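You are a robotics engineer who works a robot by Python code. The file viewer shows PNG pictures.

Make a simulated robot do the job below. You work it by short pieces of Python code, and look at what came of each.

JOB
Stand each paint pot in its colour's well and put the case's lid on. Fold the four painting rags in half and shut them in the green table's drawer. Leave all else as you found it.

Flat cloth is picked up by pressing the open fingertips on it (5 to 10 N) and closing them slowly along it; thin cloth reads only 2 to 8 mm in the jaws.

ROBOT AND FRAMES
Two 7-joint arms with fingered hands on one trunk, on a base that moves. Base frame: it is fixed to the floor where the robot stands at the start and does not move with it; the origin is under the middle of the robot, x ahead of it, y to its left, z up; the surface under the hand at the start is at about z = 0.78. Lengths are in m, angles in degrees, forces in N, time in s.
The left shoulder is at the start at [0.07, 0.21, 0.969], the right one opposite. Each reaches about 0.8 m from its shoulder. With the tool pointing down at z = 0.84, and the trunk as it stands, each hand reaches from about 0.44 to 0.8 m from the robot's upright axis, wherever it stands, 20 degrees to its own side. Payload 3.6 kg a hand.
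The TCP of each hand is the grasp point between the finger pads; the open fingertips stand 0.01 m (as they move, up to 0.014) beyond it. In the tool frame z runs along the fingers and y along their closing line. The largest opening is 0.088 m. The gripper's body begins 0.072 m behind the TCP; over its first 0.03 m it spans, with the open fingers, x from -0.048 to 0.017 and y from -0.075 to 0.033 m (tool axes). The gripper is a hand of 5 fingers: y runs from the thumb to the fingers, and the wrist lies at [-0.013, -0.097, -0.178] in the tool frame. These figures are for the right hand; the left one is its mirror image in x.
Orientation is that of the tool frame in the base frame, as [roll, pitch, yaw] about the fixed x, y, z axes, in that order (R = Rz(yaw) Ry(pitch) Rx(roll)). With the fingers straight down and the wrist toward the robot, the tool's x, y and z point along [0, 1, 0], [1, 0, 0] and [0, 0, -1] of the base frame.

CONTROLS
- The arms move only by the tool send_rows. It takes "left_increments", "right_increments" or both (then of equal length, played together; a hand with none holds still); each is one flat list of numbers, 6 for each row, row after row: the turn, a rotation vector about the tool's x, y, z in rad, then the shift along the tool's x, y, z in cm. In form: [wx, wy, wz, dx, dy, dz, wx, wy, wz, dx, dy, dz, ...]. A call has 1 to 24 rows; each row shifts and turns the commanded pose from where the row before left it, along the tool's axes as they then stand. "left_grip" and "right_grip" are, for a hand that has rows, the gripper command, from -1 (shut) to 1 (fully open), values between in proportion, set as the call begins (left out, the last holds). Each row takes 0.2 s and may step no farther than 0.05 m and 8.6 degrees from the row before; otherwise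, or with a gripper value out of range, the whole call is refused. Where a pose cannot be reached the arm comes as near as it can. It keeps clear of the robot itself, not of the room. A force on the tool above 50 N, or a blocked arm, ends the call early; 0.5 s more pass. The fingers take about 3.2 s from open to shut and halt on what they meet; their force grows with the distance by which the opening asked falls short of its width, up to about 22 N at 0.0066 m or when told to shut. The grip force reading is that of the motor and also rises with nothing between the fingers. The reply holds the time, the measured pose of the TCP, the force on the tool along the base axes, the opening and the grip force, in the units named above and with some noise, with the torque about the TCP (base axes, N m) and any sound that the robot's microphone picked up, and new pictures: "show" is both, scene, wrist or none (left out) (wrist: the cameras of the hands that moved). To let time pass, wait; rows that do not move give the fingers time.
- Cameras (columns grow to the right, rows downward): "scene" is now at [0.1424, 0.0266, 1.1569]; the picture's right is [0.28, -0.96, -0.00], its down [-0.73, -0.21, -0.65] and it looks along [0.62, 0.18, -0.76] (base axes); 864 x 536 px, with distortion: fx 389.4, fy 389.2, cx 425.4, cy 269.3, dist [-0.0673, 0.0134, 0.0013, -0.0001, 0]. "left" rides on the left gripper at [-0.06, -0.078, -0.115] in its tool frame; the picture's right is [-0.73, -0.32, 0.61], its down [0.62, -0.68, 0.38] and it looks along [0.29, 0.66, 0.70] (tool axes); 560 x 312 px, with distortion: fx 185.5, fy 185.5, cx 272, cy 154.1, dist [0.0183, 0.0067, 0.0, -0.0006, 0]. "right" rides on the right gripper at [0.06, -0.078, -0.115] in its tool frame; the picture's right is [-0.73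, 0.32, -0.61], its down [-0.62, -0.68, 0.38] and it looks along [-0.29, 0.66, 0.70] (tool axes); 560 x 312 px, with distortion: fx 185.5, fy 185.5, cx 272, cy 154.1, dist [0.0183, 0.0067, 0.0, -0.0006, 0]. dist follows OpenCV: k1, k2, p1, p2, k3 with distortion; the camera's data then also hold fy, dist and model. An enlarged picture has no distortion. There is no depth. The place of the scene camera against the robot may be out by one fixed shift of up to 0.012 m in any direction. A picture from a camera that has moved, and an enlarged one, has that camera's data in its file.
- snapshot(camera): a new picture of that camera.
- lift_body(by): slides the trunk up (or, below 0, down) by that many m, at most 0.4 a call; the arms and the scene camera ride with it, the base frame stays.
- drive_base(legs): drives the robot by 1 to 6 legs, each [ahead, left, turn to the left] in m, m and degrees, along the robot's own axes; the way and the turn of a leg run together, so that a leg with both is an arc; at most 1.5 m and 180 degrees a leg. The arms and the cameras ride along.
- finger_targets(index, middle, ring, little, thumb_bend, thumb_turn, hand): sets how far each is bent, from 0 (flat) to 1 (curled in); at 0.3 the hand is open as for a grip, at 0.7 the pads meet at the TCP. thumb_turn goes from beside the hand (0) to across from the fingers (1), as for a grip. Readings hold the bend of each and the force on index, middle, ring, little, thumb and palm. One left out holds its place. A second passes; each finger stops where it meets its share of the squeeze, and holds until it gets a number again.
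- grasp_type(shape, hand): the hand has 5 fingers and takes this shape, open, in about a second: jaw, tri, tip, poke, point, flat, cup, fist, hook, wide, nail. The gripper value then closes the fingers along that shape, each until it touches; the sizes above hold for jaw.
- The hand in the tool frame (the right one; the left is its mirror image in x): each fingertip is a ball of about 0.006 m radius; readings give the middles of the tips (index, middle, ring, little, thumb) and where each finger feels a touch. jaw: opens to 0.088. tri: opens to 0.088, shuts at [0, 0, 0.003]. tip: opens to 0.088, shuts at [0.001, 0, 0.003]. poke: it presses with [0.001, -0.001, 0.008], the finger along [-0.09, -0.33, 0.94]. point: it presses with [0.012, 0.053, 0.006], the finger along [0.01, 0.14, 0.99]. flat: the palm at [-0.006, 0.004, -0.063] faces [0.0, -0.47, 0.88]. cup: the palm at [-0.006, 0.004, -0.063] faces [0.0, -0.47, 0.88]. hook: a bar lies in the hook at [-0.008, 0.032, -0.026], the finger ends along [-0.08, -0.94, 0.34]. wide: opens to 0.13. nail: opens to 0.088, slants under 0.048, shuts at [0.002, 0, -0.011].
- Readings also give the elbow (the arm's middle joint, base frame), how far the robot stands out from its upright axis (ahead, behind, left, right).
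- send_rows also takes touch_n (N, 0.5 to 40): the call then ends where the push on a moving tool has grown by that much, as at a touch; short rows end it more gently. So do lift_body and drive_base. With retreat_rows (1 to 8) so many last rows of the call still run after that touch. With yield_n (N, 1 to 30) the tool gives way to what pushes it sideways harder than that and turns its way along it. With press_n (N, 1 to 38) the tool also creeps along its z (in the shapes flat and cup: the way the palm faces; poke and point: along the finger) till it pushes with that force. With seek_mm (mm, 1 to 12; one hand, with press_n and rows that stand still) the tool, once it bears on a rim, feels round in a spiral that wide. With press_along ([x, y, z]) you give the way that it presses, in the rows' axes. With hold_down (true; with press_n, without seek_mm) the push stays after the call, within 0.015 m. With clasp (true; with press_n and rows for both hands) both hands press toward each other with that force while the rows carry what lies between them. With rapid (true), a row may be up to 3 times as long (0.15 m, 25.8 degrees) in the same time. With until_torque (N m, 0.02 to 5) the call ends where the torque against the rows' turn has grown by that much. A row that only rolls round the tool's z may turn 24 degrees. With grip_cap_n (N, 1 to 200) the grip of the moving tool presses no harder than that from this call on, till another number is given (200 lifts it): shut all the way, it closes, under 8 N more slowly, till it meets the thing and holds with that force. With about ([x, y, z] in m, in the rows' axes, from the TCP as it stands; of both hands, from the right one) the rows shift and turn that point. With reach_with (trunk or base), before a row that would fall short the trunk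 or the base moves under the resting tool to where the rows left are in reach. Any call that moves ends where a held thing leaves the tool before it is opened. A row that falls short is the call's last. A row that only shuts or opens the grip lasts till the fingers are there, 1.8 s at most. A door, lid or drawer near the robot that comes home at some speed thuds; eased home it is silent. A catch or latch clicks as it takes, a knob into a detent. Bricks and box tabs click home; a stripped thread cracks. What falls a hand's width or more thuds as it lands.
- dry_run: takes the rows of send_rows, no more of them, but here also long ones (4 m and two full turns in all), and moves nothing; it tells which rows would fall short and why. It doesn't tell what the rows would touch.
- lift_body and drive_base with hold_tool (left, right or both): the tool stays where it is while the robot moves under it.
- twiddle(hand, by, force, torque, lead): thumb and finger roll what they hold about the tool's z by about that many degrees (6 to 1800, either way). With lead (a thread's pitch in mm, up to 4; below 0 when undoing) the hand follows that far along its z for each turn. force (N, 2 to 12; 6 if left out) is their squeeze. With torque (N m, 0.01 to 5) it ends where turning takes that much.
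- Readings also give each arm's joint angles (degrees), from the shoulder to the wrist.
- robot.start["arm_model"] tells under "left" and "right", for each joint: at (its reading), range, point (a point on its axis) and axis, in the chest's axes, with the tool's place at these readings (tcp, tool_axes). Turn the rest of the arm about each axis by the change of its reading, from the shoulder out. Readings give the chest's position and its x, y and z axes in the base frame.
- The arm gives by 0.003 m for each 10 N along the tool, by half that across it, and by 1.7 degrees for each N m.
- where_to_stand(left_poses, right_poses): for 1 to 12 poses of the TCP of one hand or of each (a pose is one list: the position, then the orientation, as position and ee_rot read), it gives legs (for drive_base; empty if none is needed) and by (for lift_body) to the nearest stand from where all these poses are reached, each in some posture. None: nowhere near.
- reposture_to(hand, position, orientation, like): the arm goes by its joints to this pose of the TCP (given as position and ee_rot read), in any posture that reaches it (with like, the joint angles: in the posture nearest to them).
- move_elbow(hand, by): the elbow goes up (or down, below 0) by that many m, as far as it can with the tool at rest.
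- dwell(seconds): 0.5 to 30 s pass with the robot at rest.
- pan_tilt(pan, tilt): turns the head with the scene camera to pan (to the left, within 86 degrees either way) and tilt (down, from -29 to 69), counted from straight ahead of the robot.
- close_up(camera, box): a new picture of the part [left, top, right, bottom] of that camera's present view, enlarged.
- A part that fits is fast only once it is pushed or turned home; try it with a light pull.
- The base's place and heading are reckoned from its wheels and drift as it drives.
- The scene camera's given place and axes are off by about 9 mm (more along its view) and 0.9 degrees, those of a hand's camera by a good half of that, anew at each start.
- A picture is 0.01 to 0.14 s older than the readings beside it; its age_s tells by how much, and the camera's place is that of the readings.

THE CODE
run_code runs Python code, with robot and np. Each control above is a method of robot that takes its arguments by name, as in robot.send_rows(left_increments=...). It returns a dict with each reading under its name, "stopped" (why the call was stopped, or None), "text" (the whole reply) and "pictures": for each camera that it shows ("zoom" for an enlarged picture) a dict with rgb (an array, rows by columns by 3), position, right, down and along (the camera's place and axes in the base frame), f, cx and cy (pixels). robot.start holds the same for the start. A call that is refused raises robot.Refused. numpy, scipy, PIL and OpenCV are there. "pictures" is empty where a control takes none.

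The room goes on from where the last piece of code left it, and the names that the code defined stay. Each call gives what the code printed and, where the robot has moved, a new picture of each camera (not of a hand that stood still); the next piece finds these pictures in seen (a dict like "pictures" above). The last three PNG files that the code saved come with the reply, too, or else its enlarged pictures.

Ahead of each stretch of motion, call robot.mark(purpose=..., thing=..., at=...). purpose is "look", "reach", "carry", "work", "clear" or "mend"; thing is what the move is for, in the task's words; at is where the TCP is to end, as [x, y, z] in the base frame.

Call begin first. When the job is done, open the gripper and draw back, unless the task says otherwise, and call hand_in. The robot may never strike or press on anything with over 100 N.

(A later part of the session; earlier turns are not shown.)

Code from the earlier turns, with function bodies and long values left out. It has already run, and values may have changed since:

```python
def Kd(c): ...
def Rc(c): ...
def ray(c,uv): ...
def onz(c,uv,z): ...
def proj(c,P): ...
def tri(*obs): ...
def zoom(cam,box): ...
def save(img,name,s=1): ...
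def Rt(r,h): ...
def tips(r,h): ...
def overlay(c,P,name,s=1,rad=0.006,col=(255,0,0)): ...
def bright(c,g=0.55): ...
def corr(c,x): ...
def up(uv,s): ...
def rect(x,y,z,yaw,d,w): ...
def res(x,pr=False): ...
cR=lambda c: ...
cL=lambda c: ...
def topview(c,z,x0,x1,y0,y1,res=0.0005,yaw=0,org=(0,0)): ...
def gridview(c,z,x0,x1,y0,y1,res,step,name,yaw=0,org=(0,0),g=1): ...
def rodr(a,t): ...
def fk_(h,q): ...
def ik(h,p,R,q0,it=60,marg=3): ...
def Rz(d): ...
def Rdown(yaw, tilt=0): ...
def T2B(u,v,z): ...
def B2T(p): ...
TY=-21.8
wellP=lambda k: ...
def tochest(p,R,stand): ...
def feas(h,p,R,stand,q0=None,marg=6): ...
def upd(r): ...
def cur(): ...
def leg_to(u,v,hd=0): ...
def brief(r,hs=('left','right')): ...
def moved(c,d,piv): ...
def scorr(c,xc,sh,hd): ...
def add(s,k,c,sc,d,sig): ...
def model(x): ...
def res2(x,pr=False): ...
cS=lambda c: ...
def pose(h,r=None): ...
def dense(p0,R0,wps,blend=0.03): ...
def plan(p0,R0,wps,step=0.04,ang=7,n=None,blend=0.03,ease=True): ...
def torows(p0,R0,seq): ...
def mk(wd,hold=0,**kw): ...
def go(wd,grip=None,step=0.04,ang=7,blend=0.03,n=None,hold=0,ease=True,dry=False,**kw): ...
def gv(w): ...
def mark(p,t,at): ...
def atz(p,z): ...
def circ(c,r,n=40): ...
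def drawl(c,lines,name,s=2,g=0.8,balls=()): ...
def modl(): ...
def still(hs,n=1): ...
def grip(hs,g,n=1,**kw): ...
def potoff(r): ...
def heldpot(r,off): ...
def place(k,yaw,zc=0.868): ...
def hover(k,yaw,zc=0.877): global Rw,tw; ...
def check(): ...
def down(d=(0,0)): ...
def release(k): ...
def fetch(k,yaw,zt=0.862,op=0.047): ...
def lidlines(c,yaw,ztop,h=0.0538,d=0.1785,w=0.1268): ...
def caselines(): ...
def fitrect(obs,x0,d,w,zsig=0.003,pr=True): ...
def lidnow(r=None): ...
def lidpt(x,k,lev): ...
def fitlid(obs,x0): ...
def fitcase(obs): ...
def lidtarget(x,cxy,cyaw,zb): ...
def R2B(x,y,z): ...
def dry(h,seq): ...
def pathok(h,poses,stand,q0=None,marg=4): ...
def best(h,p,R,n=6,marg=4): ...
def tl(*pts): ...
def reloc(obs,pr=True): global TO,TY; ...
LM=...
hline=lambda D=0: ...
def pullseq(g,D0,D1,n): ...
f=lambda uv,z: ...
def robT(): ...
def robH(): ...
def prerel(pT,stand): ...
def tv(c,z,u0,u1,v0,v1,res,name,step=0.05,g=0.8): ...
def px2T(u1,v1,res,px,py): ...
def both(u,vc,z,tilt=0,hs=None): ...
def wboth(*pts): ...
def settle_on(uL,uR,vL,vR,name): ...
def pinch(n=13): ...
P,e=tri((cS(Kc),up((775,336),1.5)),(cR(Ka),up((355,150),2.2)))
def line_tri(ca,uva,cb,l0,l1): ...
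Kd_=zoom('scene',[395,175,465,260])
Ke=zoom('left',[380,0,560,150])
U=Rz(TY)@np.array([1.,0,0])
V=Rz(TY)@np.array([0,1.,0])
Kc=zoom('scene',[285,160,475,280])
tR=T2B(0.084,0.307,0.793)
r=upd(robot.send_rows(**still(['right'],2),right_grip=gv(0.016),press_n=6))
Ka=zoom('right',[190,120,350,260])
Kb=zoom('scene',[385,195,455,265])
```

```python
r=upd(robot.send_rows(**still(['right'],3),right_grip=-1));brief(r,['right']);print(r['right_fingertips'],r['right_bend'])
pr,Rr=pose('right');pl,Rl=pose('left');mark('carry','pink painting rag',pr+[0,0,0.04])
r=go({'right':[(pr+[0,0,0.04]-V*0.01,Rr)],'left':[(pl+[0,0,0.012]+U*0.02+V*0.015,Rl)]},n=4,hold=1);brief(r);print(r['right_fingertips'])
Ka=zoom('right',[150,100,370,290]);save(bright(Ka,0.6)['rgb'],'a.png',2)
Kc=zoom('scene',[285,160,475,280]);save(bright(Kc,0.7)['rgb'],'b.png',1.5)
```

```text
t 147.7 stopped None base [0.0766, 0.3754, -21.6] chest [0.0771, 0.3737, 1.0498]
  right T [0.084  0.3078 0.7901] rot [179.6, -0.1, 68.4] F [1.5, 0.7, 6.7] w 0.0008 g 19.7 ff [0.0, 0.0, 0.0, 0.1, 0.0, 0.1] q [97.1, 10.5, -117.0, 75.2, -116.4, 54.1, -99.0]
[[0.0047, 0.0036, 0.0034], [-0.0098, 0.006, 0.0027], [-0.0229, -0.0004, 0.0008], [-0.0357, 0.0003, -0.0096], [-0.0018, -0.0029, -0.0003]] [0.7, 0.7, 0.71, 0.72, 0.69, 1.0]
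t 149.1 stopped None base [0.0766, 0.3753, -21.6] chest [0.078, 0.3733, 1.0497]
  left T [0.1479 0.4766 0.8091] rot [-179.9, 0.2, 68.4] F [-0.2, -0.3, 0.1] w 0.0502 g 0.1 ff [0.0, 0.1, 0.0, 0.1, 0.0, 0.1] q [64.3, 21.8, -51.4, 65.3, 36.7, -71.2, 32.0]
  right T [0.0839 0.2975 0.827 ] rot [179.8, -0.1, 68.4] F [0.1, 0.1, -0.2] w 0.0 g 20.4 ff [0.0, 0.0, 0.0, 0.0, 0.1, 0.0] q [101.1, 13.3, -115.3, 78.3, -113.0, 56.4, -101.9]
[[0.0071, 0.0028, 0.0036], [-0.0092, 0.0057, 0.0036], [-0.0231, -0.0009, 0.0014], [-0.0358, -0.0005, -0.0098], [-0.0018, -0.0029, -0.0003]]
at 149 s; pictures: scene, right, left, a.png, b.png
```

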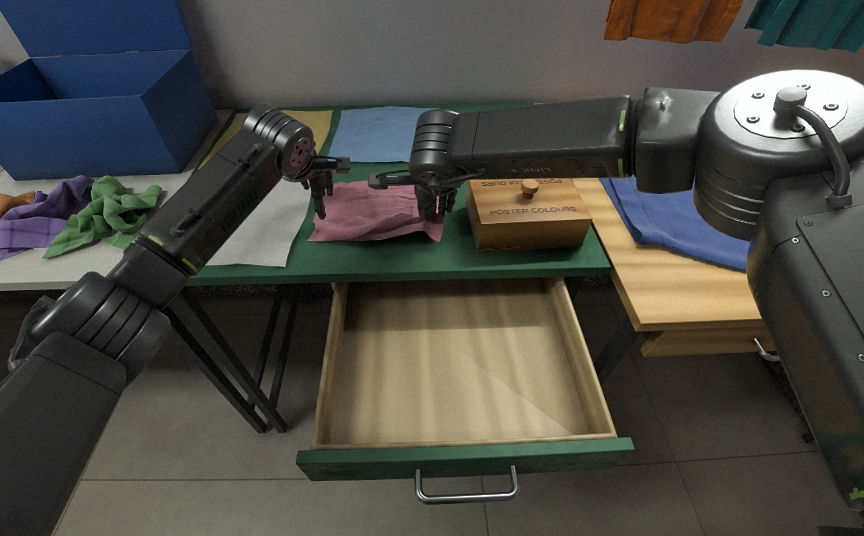

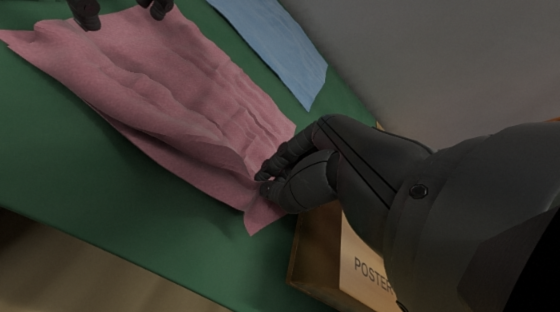

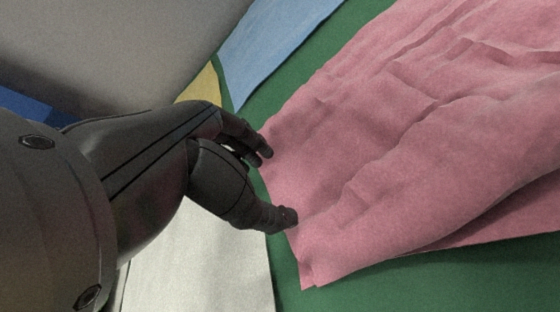

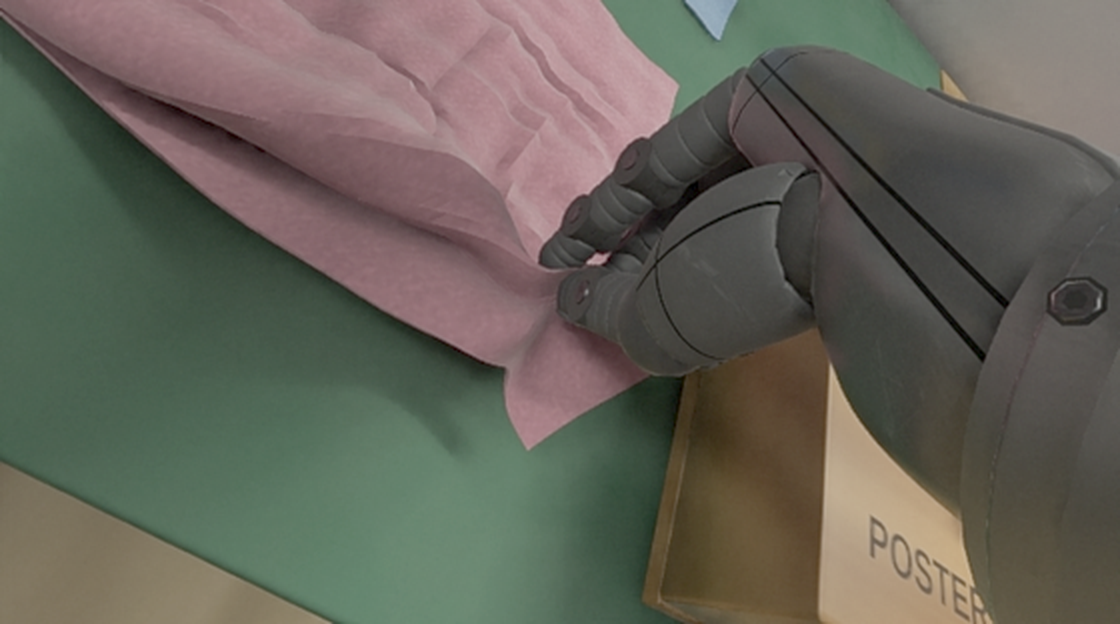

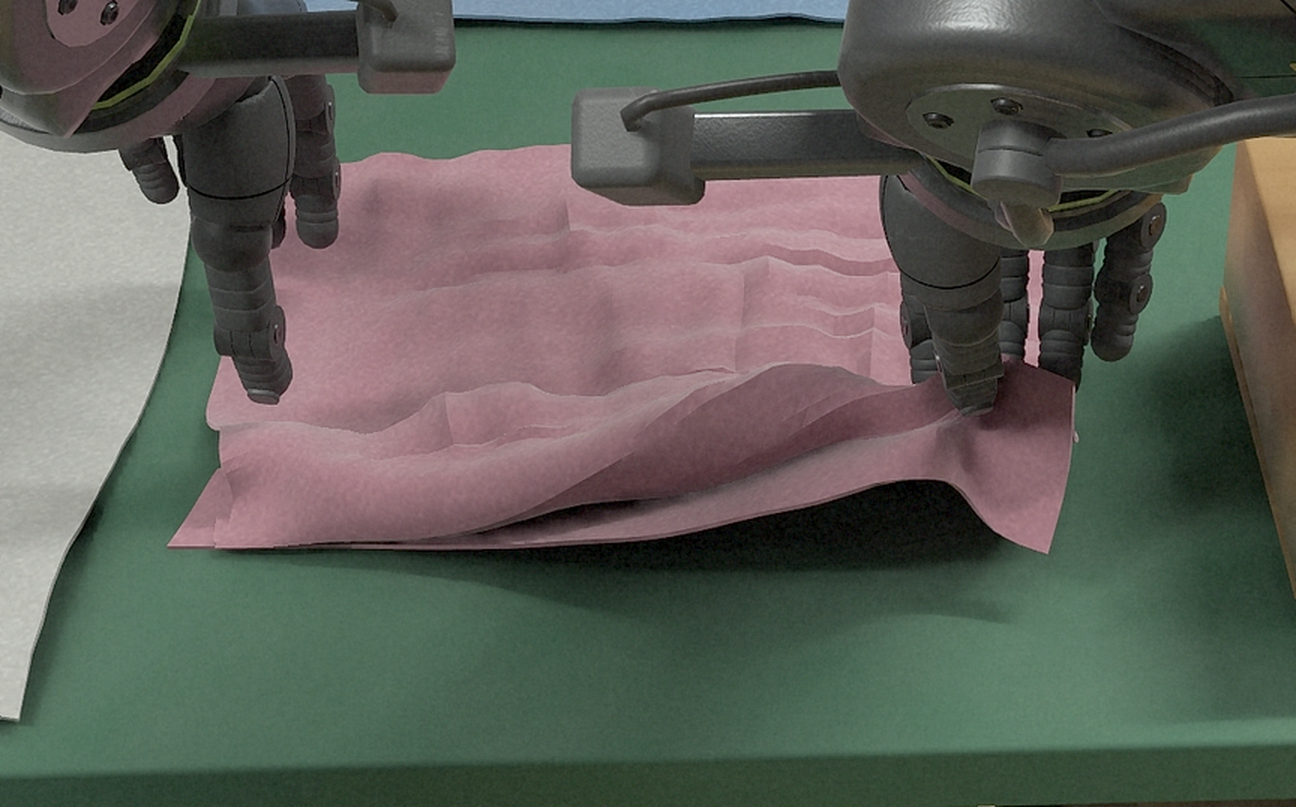

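```python
t=T2B(0.158,0.466,0.794);mark('mend','pink painting rag',t+U*0.075)
go({'left':[(t,Rdown(TY))]},n=2)
p,R=pose('left');seq=[(p,R)]*3+[(p+U*d_+V*0.1*d_,R) for d_ in np.linspace(0,0.075,8)[1:]]
r=upd(robot.send_rows(left_increments=torows(p,R,seq),press_n=4));brief(r,['left'])
Kc=zoom('scene',[285,150,475,270]);save(bright(Kc,0.7)['rgb'],'b.png',1.5)
tv(cS(Kc),0.781,0.0,0.33,0.2,0.55,0.0004,'c.png',g=0.7)
```

```text
t 152.4 stopped None base [0.0766, 0.3753, -21.6] chest [0.0767, 0.3733, 1.0498]
  left T [0.2111 0.4712 0.7905] rot [179.7, -0.2, 68.3] F [-3.9, 1.4, 5.9] w 0.0504 g 0.1 ff [0.0, 0.0, 0.0, 0.1, 0.1, 0.0] q [77.4, 1.8, -49.4, 15.5, 40.4, -50.9, 12.6]
at 153 s; pictures: scene, left, b.png, c.png
```

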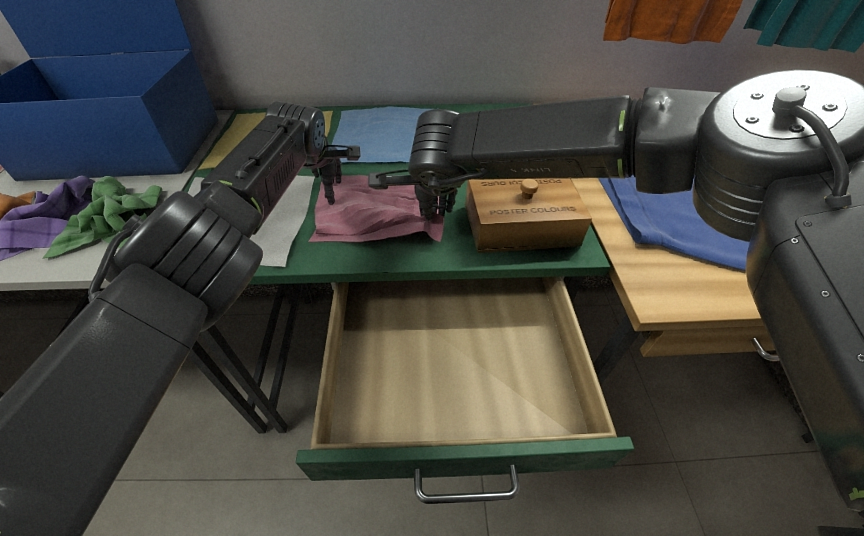

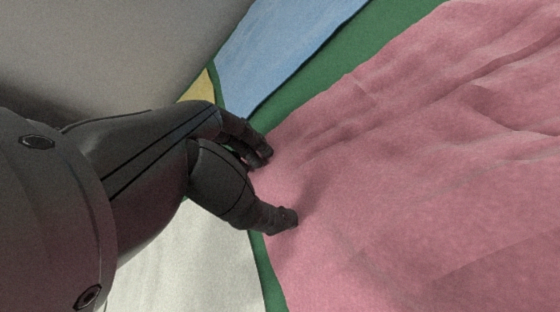

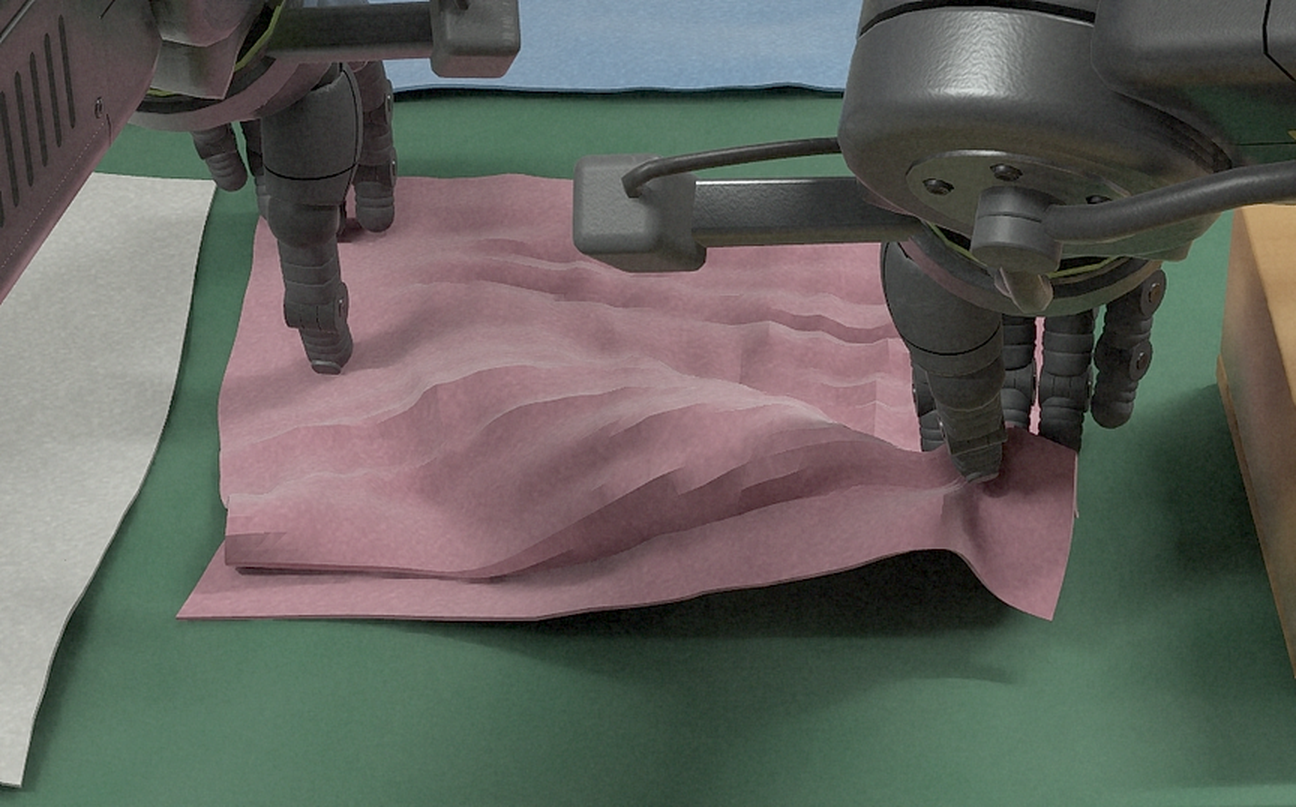

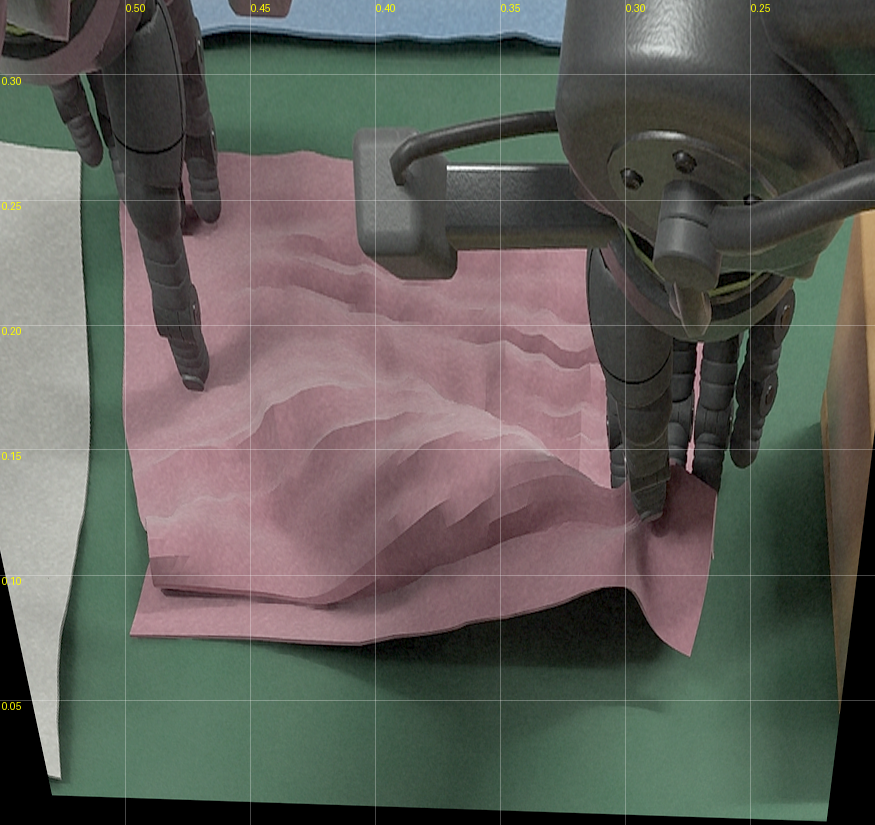

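```python
p,R=pose('left');t=T2B(0.104,0.468,0.796);mark('reach','pink painting rag',t)
r=go({'left':[(p+[0,0,0.025]-U*0.01,R),(t+[0,0,0.022],Rdown(TY)),(t,Rdown(TY))]},grip=gv(0.038),step=0.025,blend=0.012);brief(r,['left'])
mark('work','pink painting rag',t-[0,0,0.005])
r=upd(robot.send_rows(**still(['left'],6),press_n=6));brief(r,['left'])
r=upd(robot.send_rows(**still(['left'],2),left_grip=gv(0.014),press_n=6));brief(r,['left']);print(r['left_fingertips'])
Ka=zoom('left',[200,120,360,260]);save(bright(Ka,0.6)['rgb'],'a.png',2)
Kb=zoom('scene',[290,190,370,260]);save(bright(Kb,0.6)['rgb'],'b.png',1.2)
```

```text
t 154.6 stopped None base [0.0766, 0.3753, -21.6] chest [0.078, 0.3734, 1.0497]
  left T [0.103  0.468  0.7952] rot [-179.8, 0.1, 68.5] F [-0.1, -0.4, 0.3] w 0.0376 g 0.0 ff [0.1, 0.0, 0.0, 0.0, 0.1, 0.1] q [62.6, 29.7, -59.6, 80.7, 38.8, -73.1, 43.6]
t 156.0 stopped None base [0.0766, 0.3753, -21.6] chest [0.0769, 0.3737, 1.0497]
  left T [0.1033 0.4686 0.7909] rot [-179.9, 0.0, 68.6] F [0.2, 0.3, 7.2] w 0.038 g 0.1 ff [0.0, 0.0, 0.1, 0.0, 0.0, 0.0] q [62.2, 29.6, -59.7, 80.2, 38.3, -72.4, 43.6]
t 157.5 stopped None base [0.0766, 0.3753, -21.6] chest [0.0773, 0.3732, 1.0497]
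  left T [0.1035 0.4673 0.7913] rot [179.9, 0.0, 68.5] F [1.8, -2.0, 5.6] w 0.0134 g 7.4 ff [0.1, 0.1, 0.0, 0.0, 0.1, 0.0] q [62.1, 29.6, -59.7, 80.5, 38.2, -72.4, 43.7]
[[-0.0052, 0.0104, 0.0016], [0.0096, 0.0128, 0.0033], [0.022, 0.0084, 0.0004], [0.0351, 0.0106, -0.0095], [-0.0024, -0.0007, -0.0017]]
at 158 s; pictures: scene, left, a.png, b.png
```

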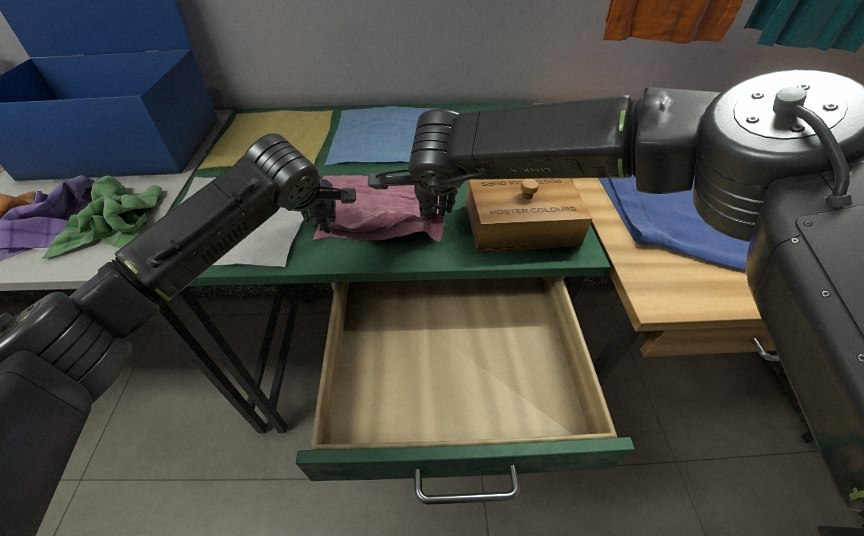

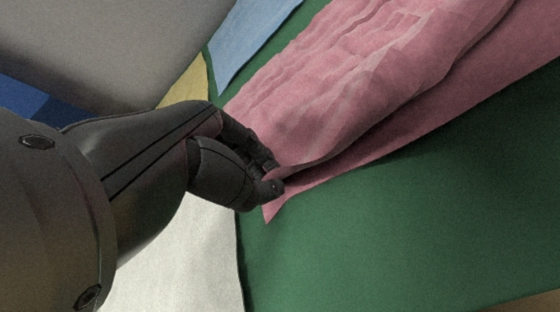

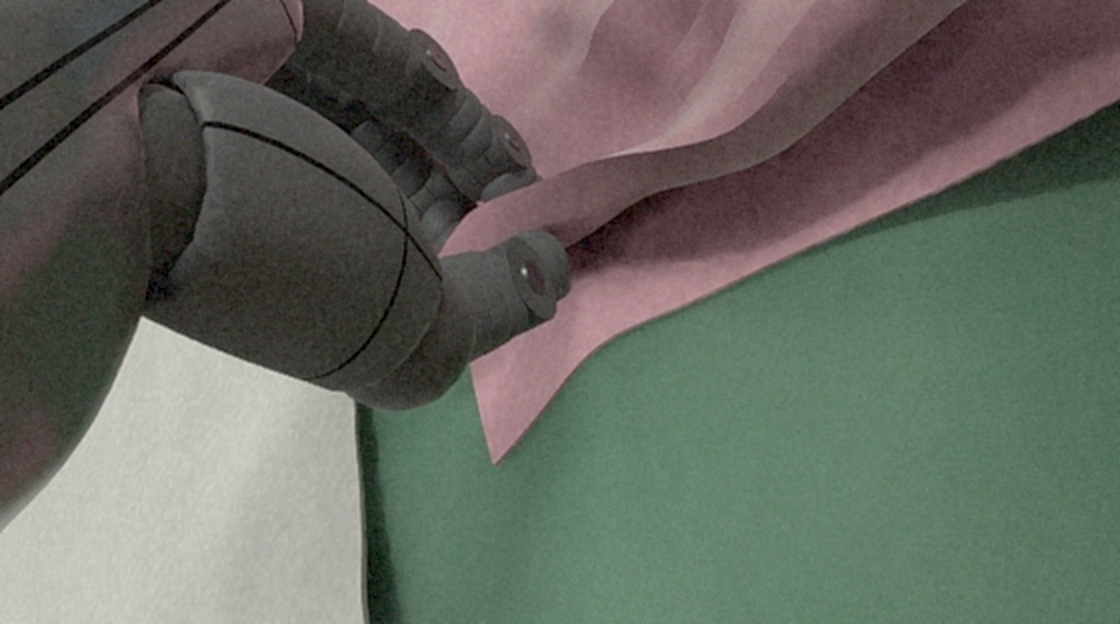

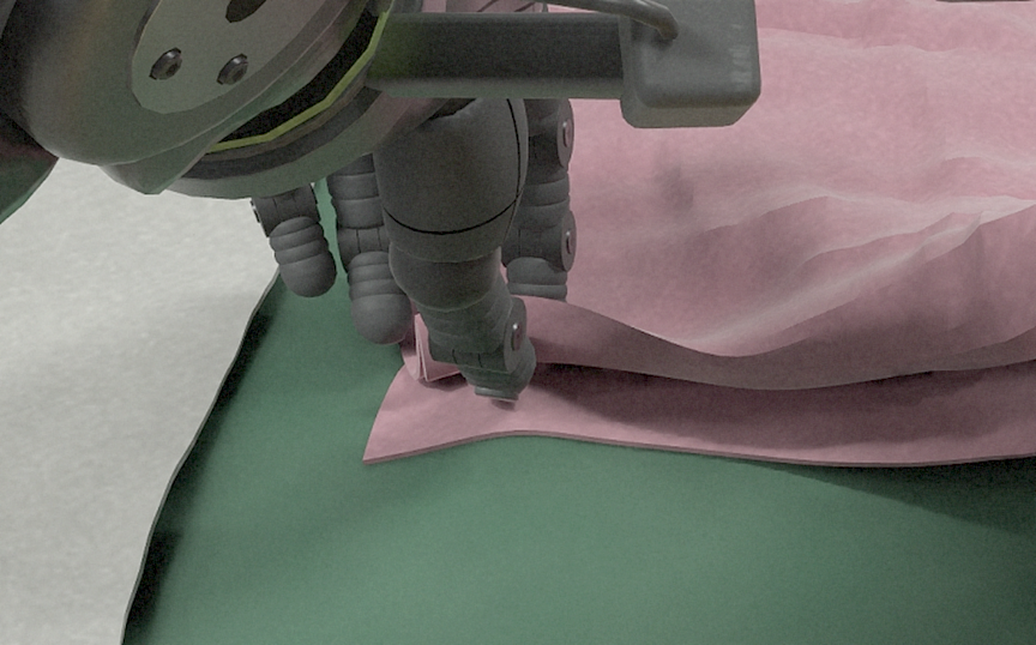

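```python
r=upd(robot.send_rows(**still(['left'],3),left_grip=-1));brief(r,['left']);print(r['left_fingertips'])
HS=0.092;mark('carry','pink painting rag',T2B(0.0,0.37+HS,1.0))
w=wboth((0.09,0.38,0.85),(0.06,0.375,0.93),(0.03,0.37,1.0))
d=go(w,dry=True);print(d.splitlines()[0]);assert d.startswith('every')
r=go(w,step=0.022,hold=3);brief(r)
Kc=zoom('scene',[220,60,500,280]);save(bright(Kc,0.7)['rgb'],'b.png',1.5)
```

```text
t 160.0 stopped None base [0.0766, 0.3753, -21.5] chest [0.0772, 0.374, 1.0497]
  left T [0.1029 0.469  0.7914] rot [-180.0, 0.1, 68.6] F [1.0, 0.7, 6.2] w 0.0055 g 20.0 ff [0.0, 0.1, 0.0, 0.0, 0.0, 0.0] q [62.1, 29.7, -59.6, 80.5, 38.2, -72.4, 43.7]
[[-0.0073, 0.008, 0.0034], [0.0094, 0.0049, 0.002], [0.0236, 0.005, 0.0003], [0.0355, 0.0065, -0.0098], [-0.0023, -0.0027, -0.0001]]
every row is in reach
t 163.2 stopped None base [0.0766, 0.3753, -21.6] chest [0.0775, 0.3735, 1.0493]
  left T [0.0307 0.4608 0.9976] rot [-179.8, 0.0, 68.5] F [-0.1, -0.3, 0.2] w 0.0008 g 20.3 ff [0.1, 0.1, 0.1, 0.0, 0.0, 0.0] q [109.1, 40.7, -92.5, 98.2, 74.3, -78.1, 59.4]
  right T [0.0311 0.2773 1.0003] rot [-179.6, -0.1, 68.4] F [0.5, 0.0, -0.6] w 0.0 g 20.0 ff [0.0, 0.0, 0.0, 0.1, 0.1, 0.0] q [122.3, 21.1, -110.2, 90.4, -94.7, 68.3, -108.9]
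at 163 s; pictures: scene, right, left, b.png
```

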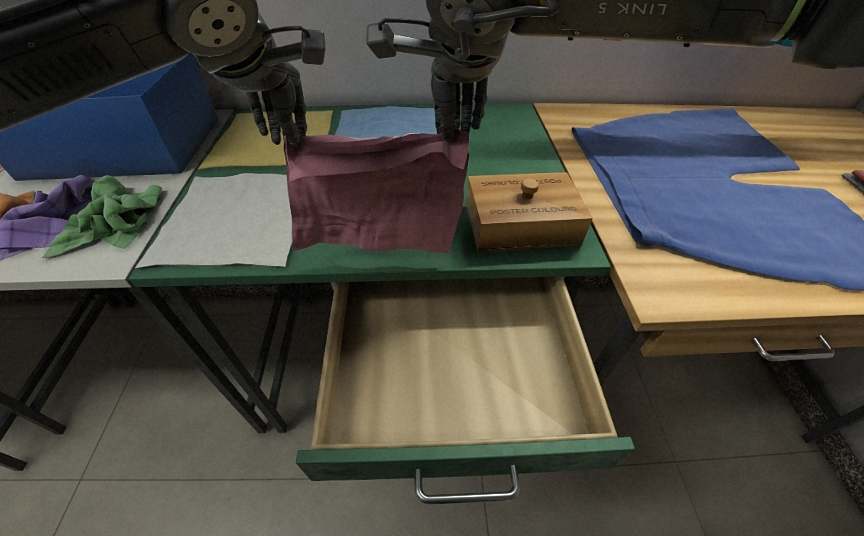

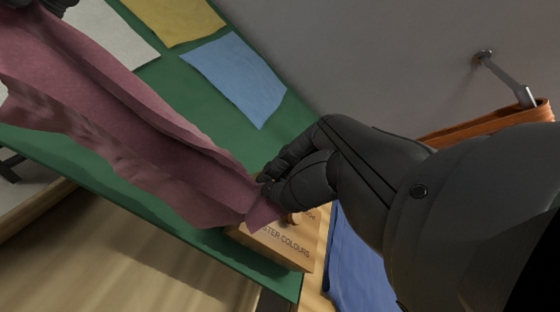

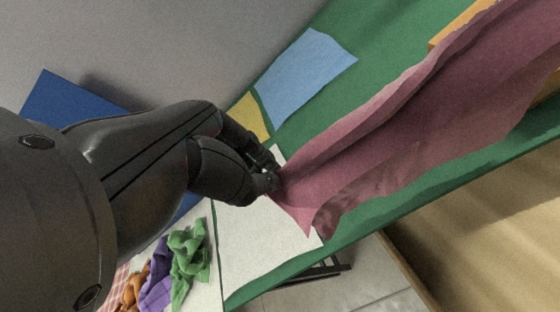

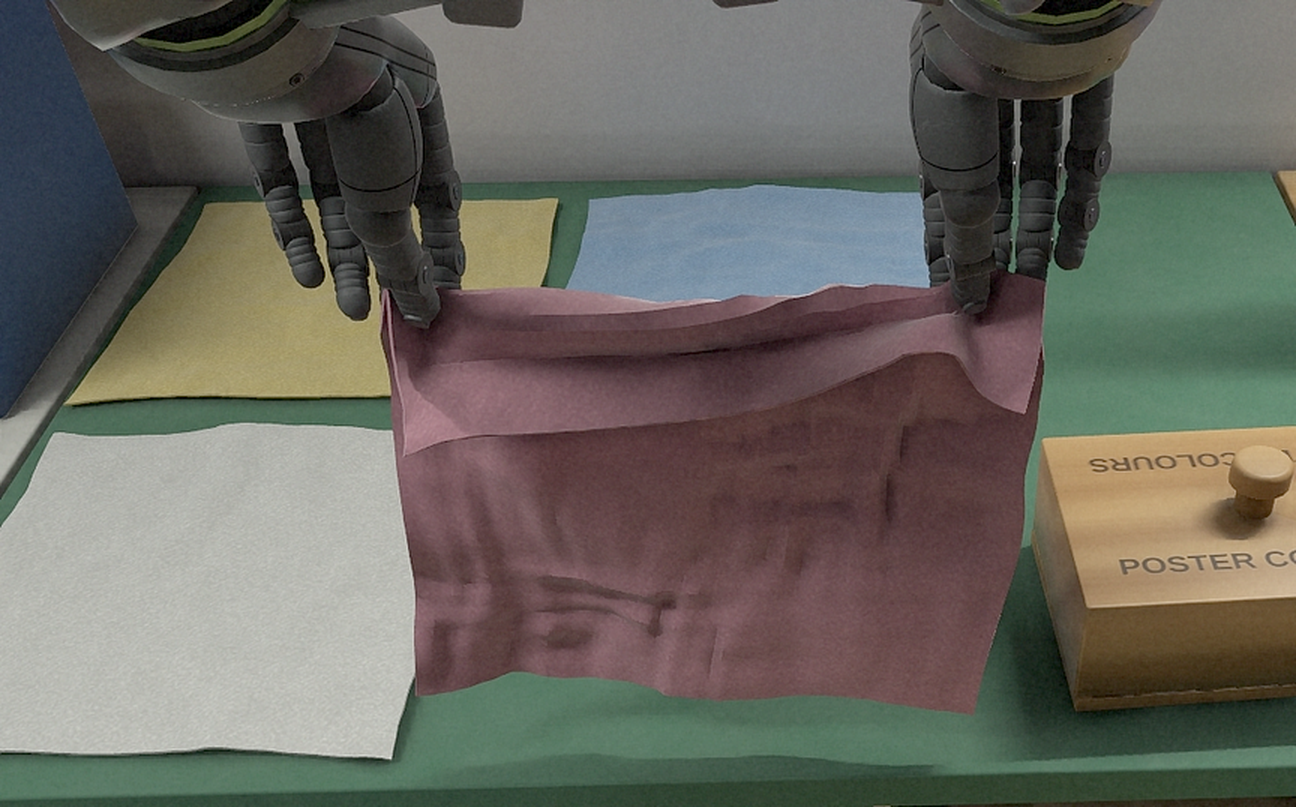

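```python
def onu(c,uv,u):
    o,v=ray(c,uv);U=Rz(TY)@np.array([1.,0,0]);return B2T(o+v*((T2B(u,0,0)-o)@U)/(v@U))
Ka=zoom('right',[170,150,330,260]);Kb=zoom('left',[240,150,400,260]);save(bright(Ka,0.6)['rgb'],'a.png',2);save(bright(Kb,0.6)['rgb'],'c.png',2)
for n,uv in dict(flapL=(405,455),flapR=(1023,412),flapM=(700,418),botL=(416,695),botR=(975,713),botM=(680,697),apexL=(386,290),apexR=(1044,280)).items(): print(n,onu(cS(Kc),up(uv,1.5),0.033),onu(cS(Kc),up(uv,1.5),0.015))
print(B2T(tri((cS(Kc),up((405,455),1.5)),(cL(seen['left']),(307,236)))[0]),B2T(tri((cS(Kc),up((1023,412),1.5)),(cR(seen['right']),(250,234)))[0]))
print(B2T(tri((cS(Kc),up((416,695),1.5)),(cL(seen['left']),(322,240)))[0]),B2T(tri((cS(Kc),up((975,713),1.5)),(cR(seen['right']),(226,229)))[0]))
```

```text
flapL [0.033  0.4829 0.9335] [0.015  0.476  0.9461]
flapR [0.033  0.2512 0.9472] [0.015  0.2539 0.9592]
flapM [0.033  0.371  0.9473] [0.015  0.3688 0.9592]
botL [0.033  0.5109 0.8072] [0.015  0.5029 0.8249]
botR [0.033  0.2616 0.7872] [0.015  0.2638 0.8058]
botM [0.033  0.3947 0.8021] [0.015  0.3915 0.82  ]
apexL [0.033  0.472  1.0001] [0.015  0.4656 1.0099]
apexR [0.033  0.2479 0.9998] [0.015  0.2507 1.0096]
[-0.0078  0.4674  0.962 ] [0.0023 0.256  0.9675]
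[0.0168 0.5061 0.8237] [0.0326 0.2423 0.8056]
at 166 s; pictures: a.png, c.png
```

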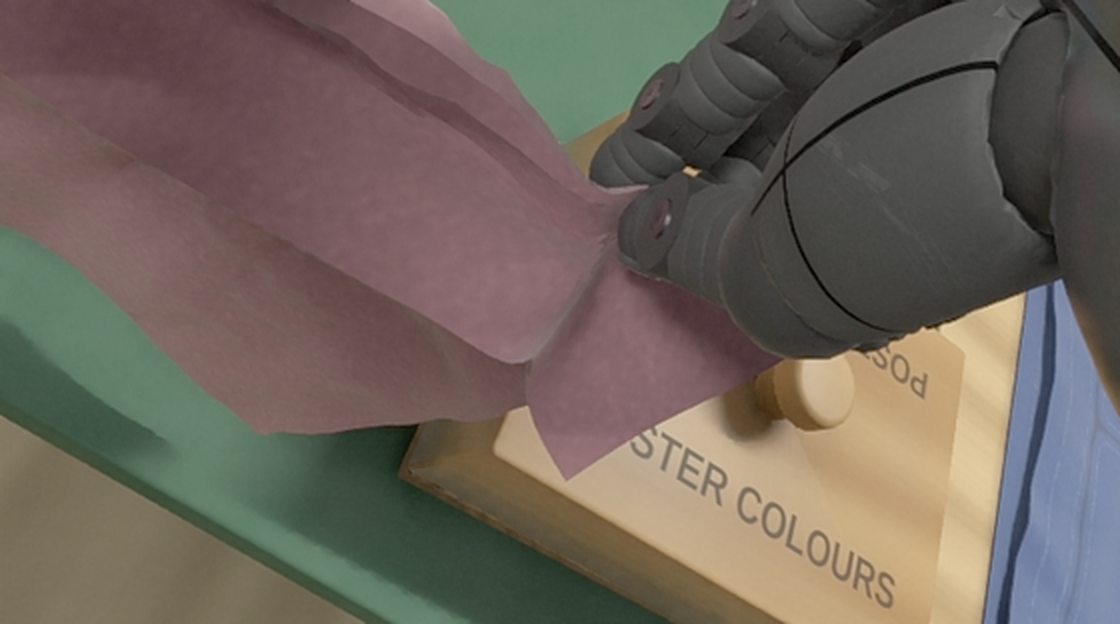

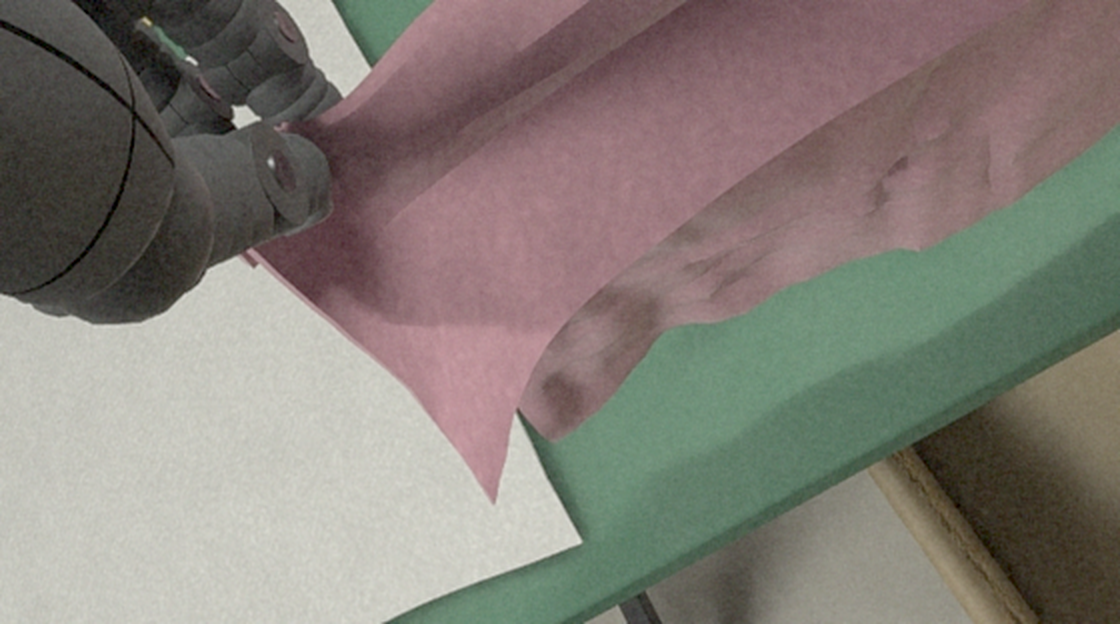

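```python
HS=0.100;ZF=0.68;VC=0.265;a=-0.175
w=wboth((-0.05,0.33,0.99),(a-0.01,VC,0.93),(a-0.005,VC,ZF+0.195,0.01),(a+0.12,VC,ZF+0.072,0.01),(a+0.065,VC,ZF+0.045,0.01),(a+0.06,VC,ZF+0.02))
print(go(w,dry=True,n=24)[:600]);print(robT(),robH())
```

```text
right hand would fall short: row 10, 11, 12 (row 10: joint 4 at its end (1 is at the shoulder); short by 0.007 m and 0.0 degrees; another posture of the arm reaches the last pose; with reach_with the robot looks for a place from which the rows are in reach)
left fingertips at the last pose, as now bent (base frame): [[0.506, 0.255, 0.695], [0.509, 0.27, 0.697], [0.51, 0.284, 0.699], [0.516, 0.295, 0.709], [0.501, 0.264, 0.699]]
right fingertips at the last pose, as now bent (base frame): [[0.432, 0.078, 0.695], [0.429, 0.062, 0.695], [0.418, 0.053, 0.698], [0.414, 0.041, 0.709], [0.423, 0.073,
[-0.5504  0.3148  0.    ] -0.032838319530668514
at 166 s; pictures: scene
```

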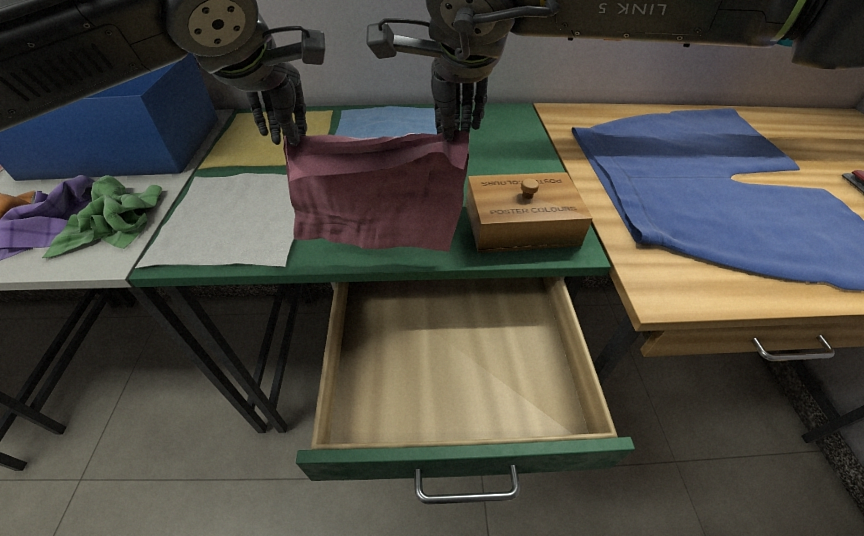

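```python
VC=0.262;a=-0.172
mark('carry','pink painting rag',T2B(a-0.01,VC+HS,ZF+0.215))
upd(robot.drive_base(legs=[leg_to(-0.635,0.265)]))
w=wboth((-0.12,VC+0.015,0.965),(a-0.012,VC,ZF+0.218))
d=go(w,dry=True);assert d.startswith('every'),d
r=go(w,step=0.025,hold=3);brief(r)
Kc=zoom('scene',[280,150,600,420]);save(bright(Kc,0.7)['rgb'],'b.png',1.5)
```

```text
t 170.3 stopped None base [-0.0216, 0.3574, -21.3] chest [-0.019, 0.3587, 1.0493]
  left T [-0.1859  0.3601  0.8989] rot [-179.8, 0.1, 68.5] F [-2.3, -6.2, 0.2] w 0.0002 g 20.1 ff [0.0, 0.1, 0.0, 0.0, 0.0, 0.0] q [120.0, 38.6, -115.6, 131.1, 65.1, -71.6, 97.8]
  right T [-0.1856  0.1623  0.8983] rot [-179.8, -0.3, 68.6] F [3.0, 5.6, 0.3] w 0.0 g 20.3 ff [0.0, 0.0, 0.0, 0.0, 0.0, 0.1] q [122.3, 39.9, -118.4, 131.9, -114.9, 69.6, -82.3]
at 170 s; pictures: scene, right, left, b.png
```

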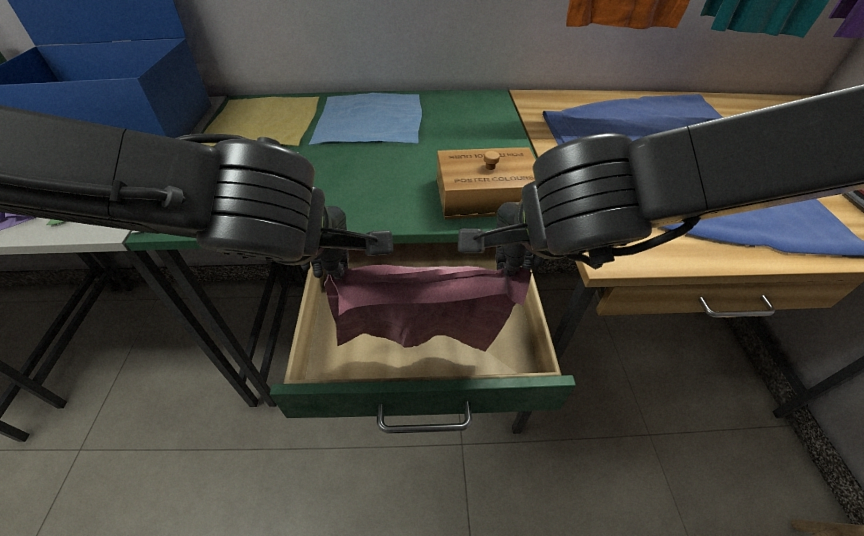

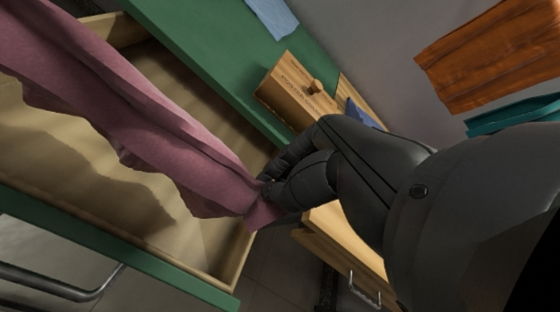

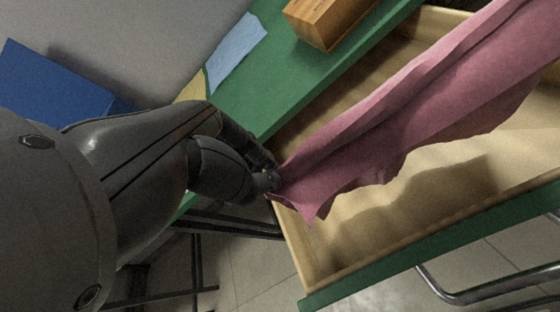

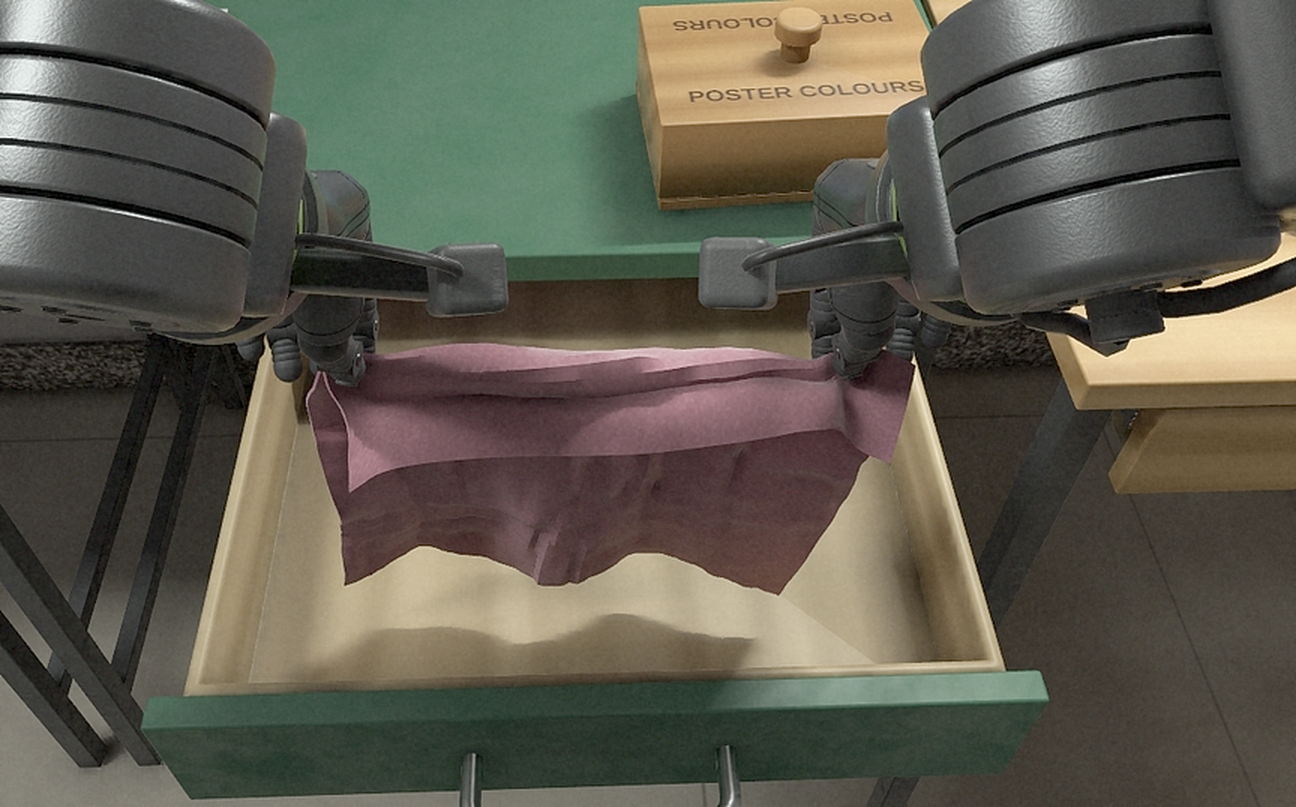

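```python
LM['pL']=(-0.2685,0.464,0.749);LM['pR']=(-0.267,0.054,0.749)
print([B2T(onz(cS(Kc),up(uv,1.5),0.749)) for uv in [(143,730),(1047,700)]],B2T(onz(cS(Kc),up((600,252),1.5),0.778)))
reloc([(cS(Kc),LM['pL'],up((143,730),1.5),1.5),(cS(Kc),LM['pR'],up((1047,700),1.5),1.5)])
HS=0.0955;mark('work','pink painting rag',T2B(a+0.12,VC+HS,ZF+0.072))
w=wboth((a-0.005,VC,ZF+0.195,0.01),(a+0.06,VC,ZF+0.135,0.01),(a+0.122,VC,ZF+0.075))
d=go(w,dry=True);assert d.startswith('every'),d
r=go(w,step=0.014,hold=2);brief(r)
Kc=zoom('scene',[280,190,600,420]);save(bright(Kc,0.7)['rgb'],'b.png',1.5)
```

```text
[array([-0.2671,  0.4656,  0.749 ]), array([-0.2658,  0.0577,  0.749 ])] [0.0081 0.253  0.778 ]
reloc [ 0.0023  0.0018 -0.0297] TY -21.59681898117922 [-0.9 -0.2  0.9 -0.3 -0. ]
t 174.3 stopped None base [-0.0216, 0.3574, -21.3] chest [-0.0181, 0.3583, 1.0492]
  left T [-0.0483  0.3589  0.7551] rot [179.9, 0.1, 68.6] F [-0.6, -2.5, 0.3] w 0.0002 g 20.6 ff [0.0, 0.0, 0.1, 0.0, 0.0, 0.0] q [98.0, 26.9, -122.2, 95.1, 51.4, -52.2, 89.8]
  right T [-0.0491  0.1646  0.7556] rot [179.8, 0.2, 68.1] F [0.9, 2.2, -0.1] w 0.0 g 20.2 ff [0.1, 0.1, 0.0, 0.0, 0.1, 0.0] q [99.7, 26.6, -124.6, 95.9, -128.4, 51.7, -88.2]
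at 174 s; pictures: scene, right, left, b.png
```

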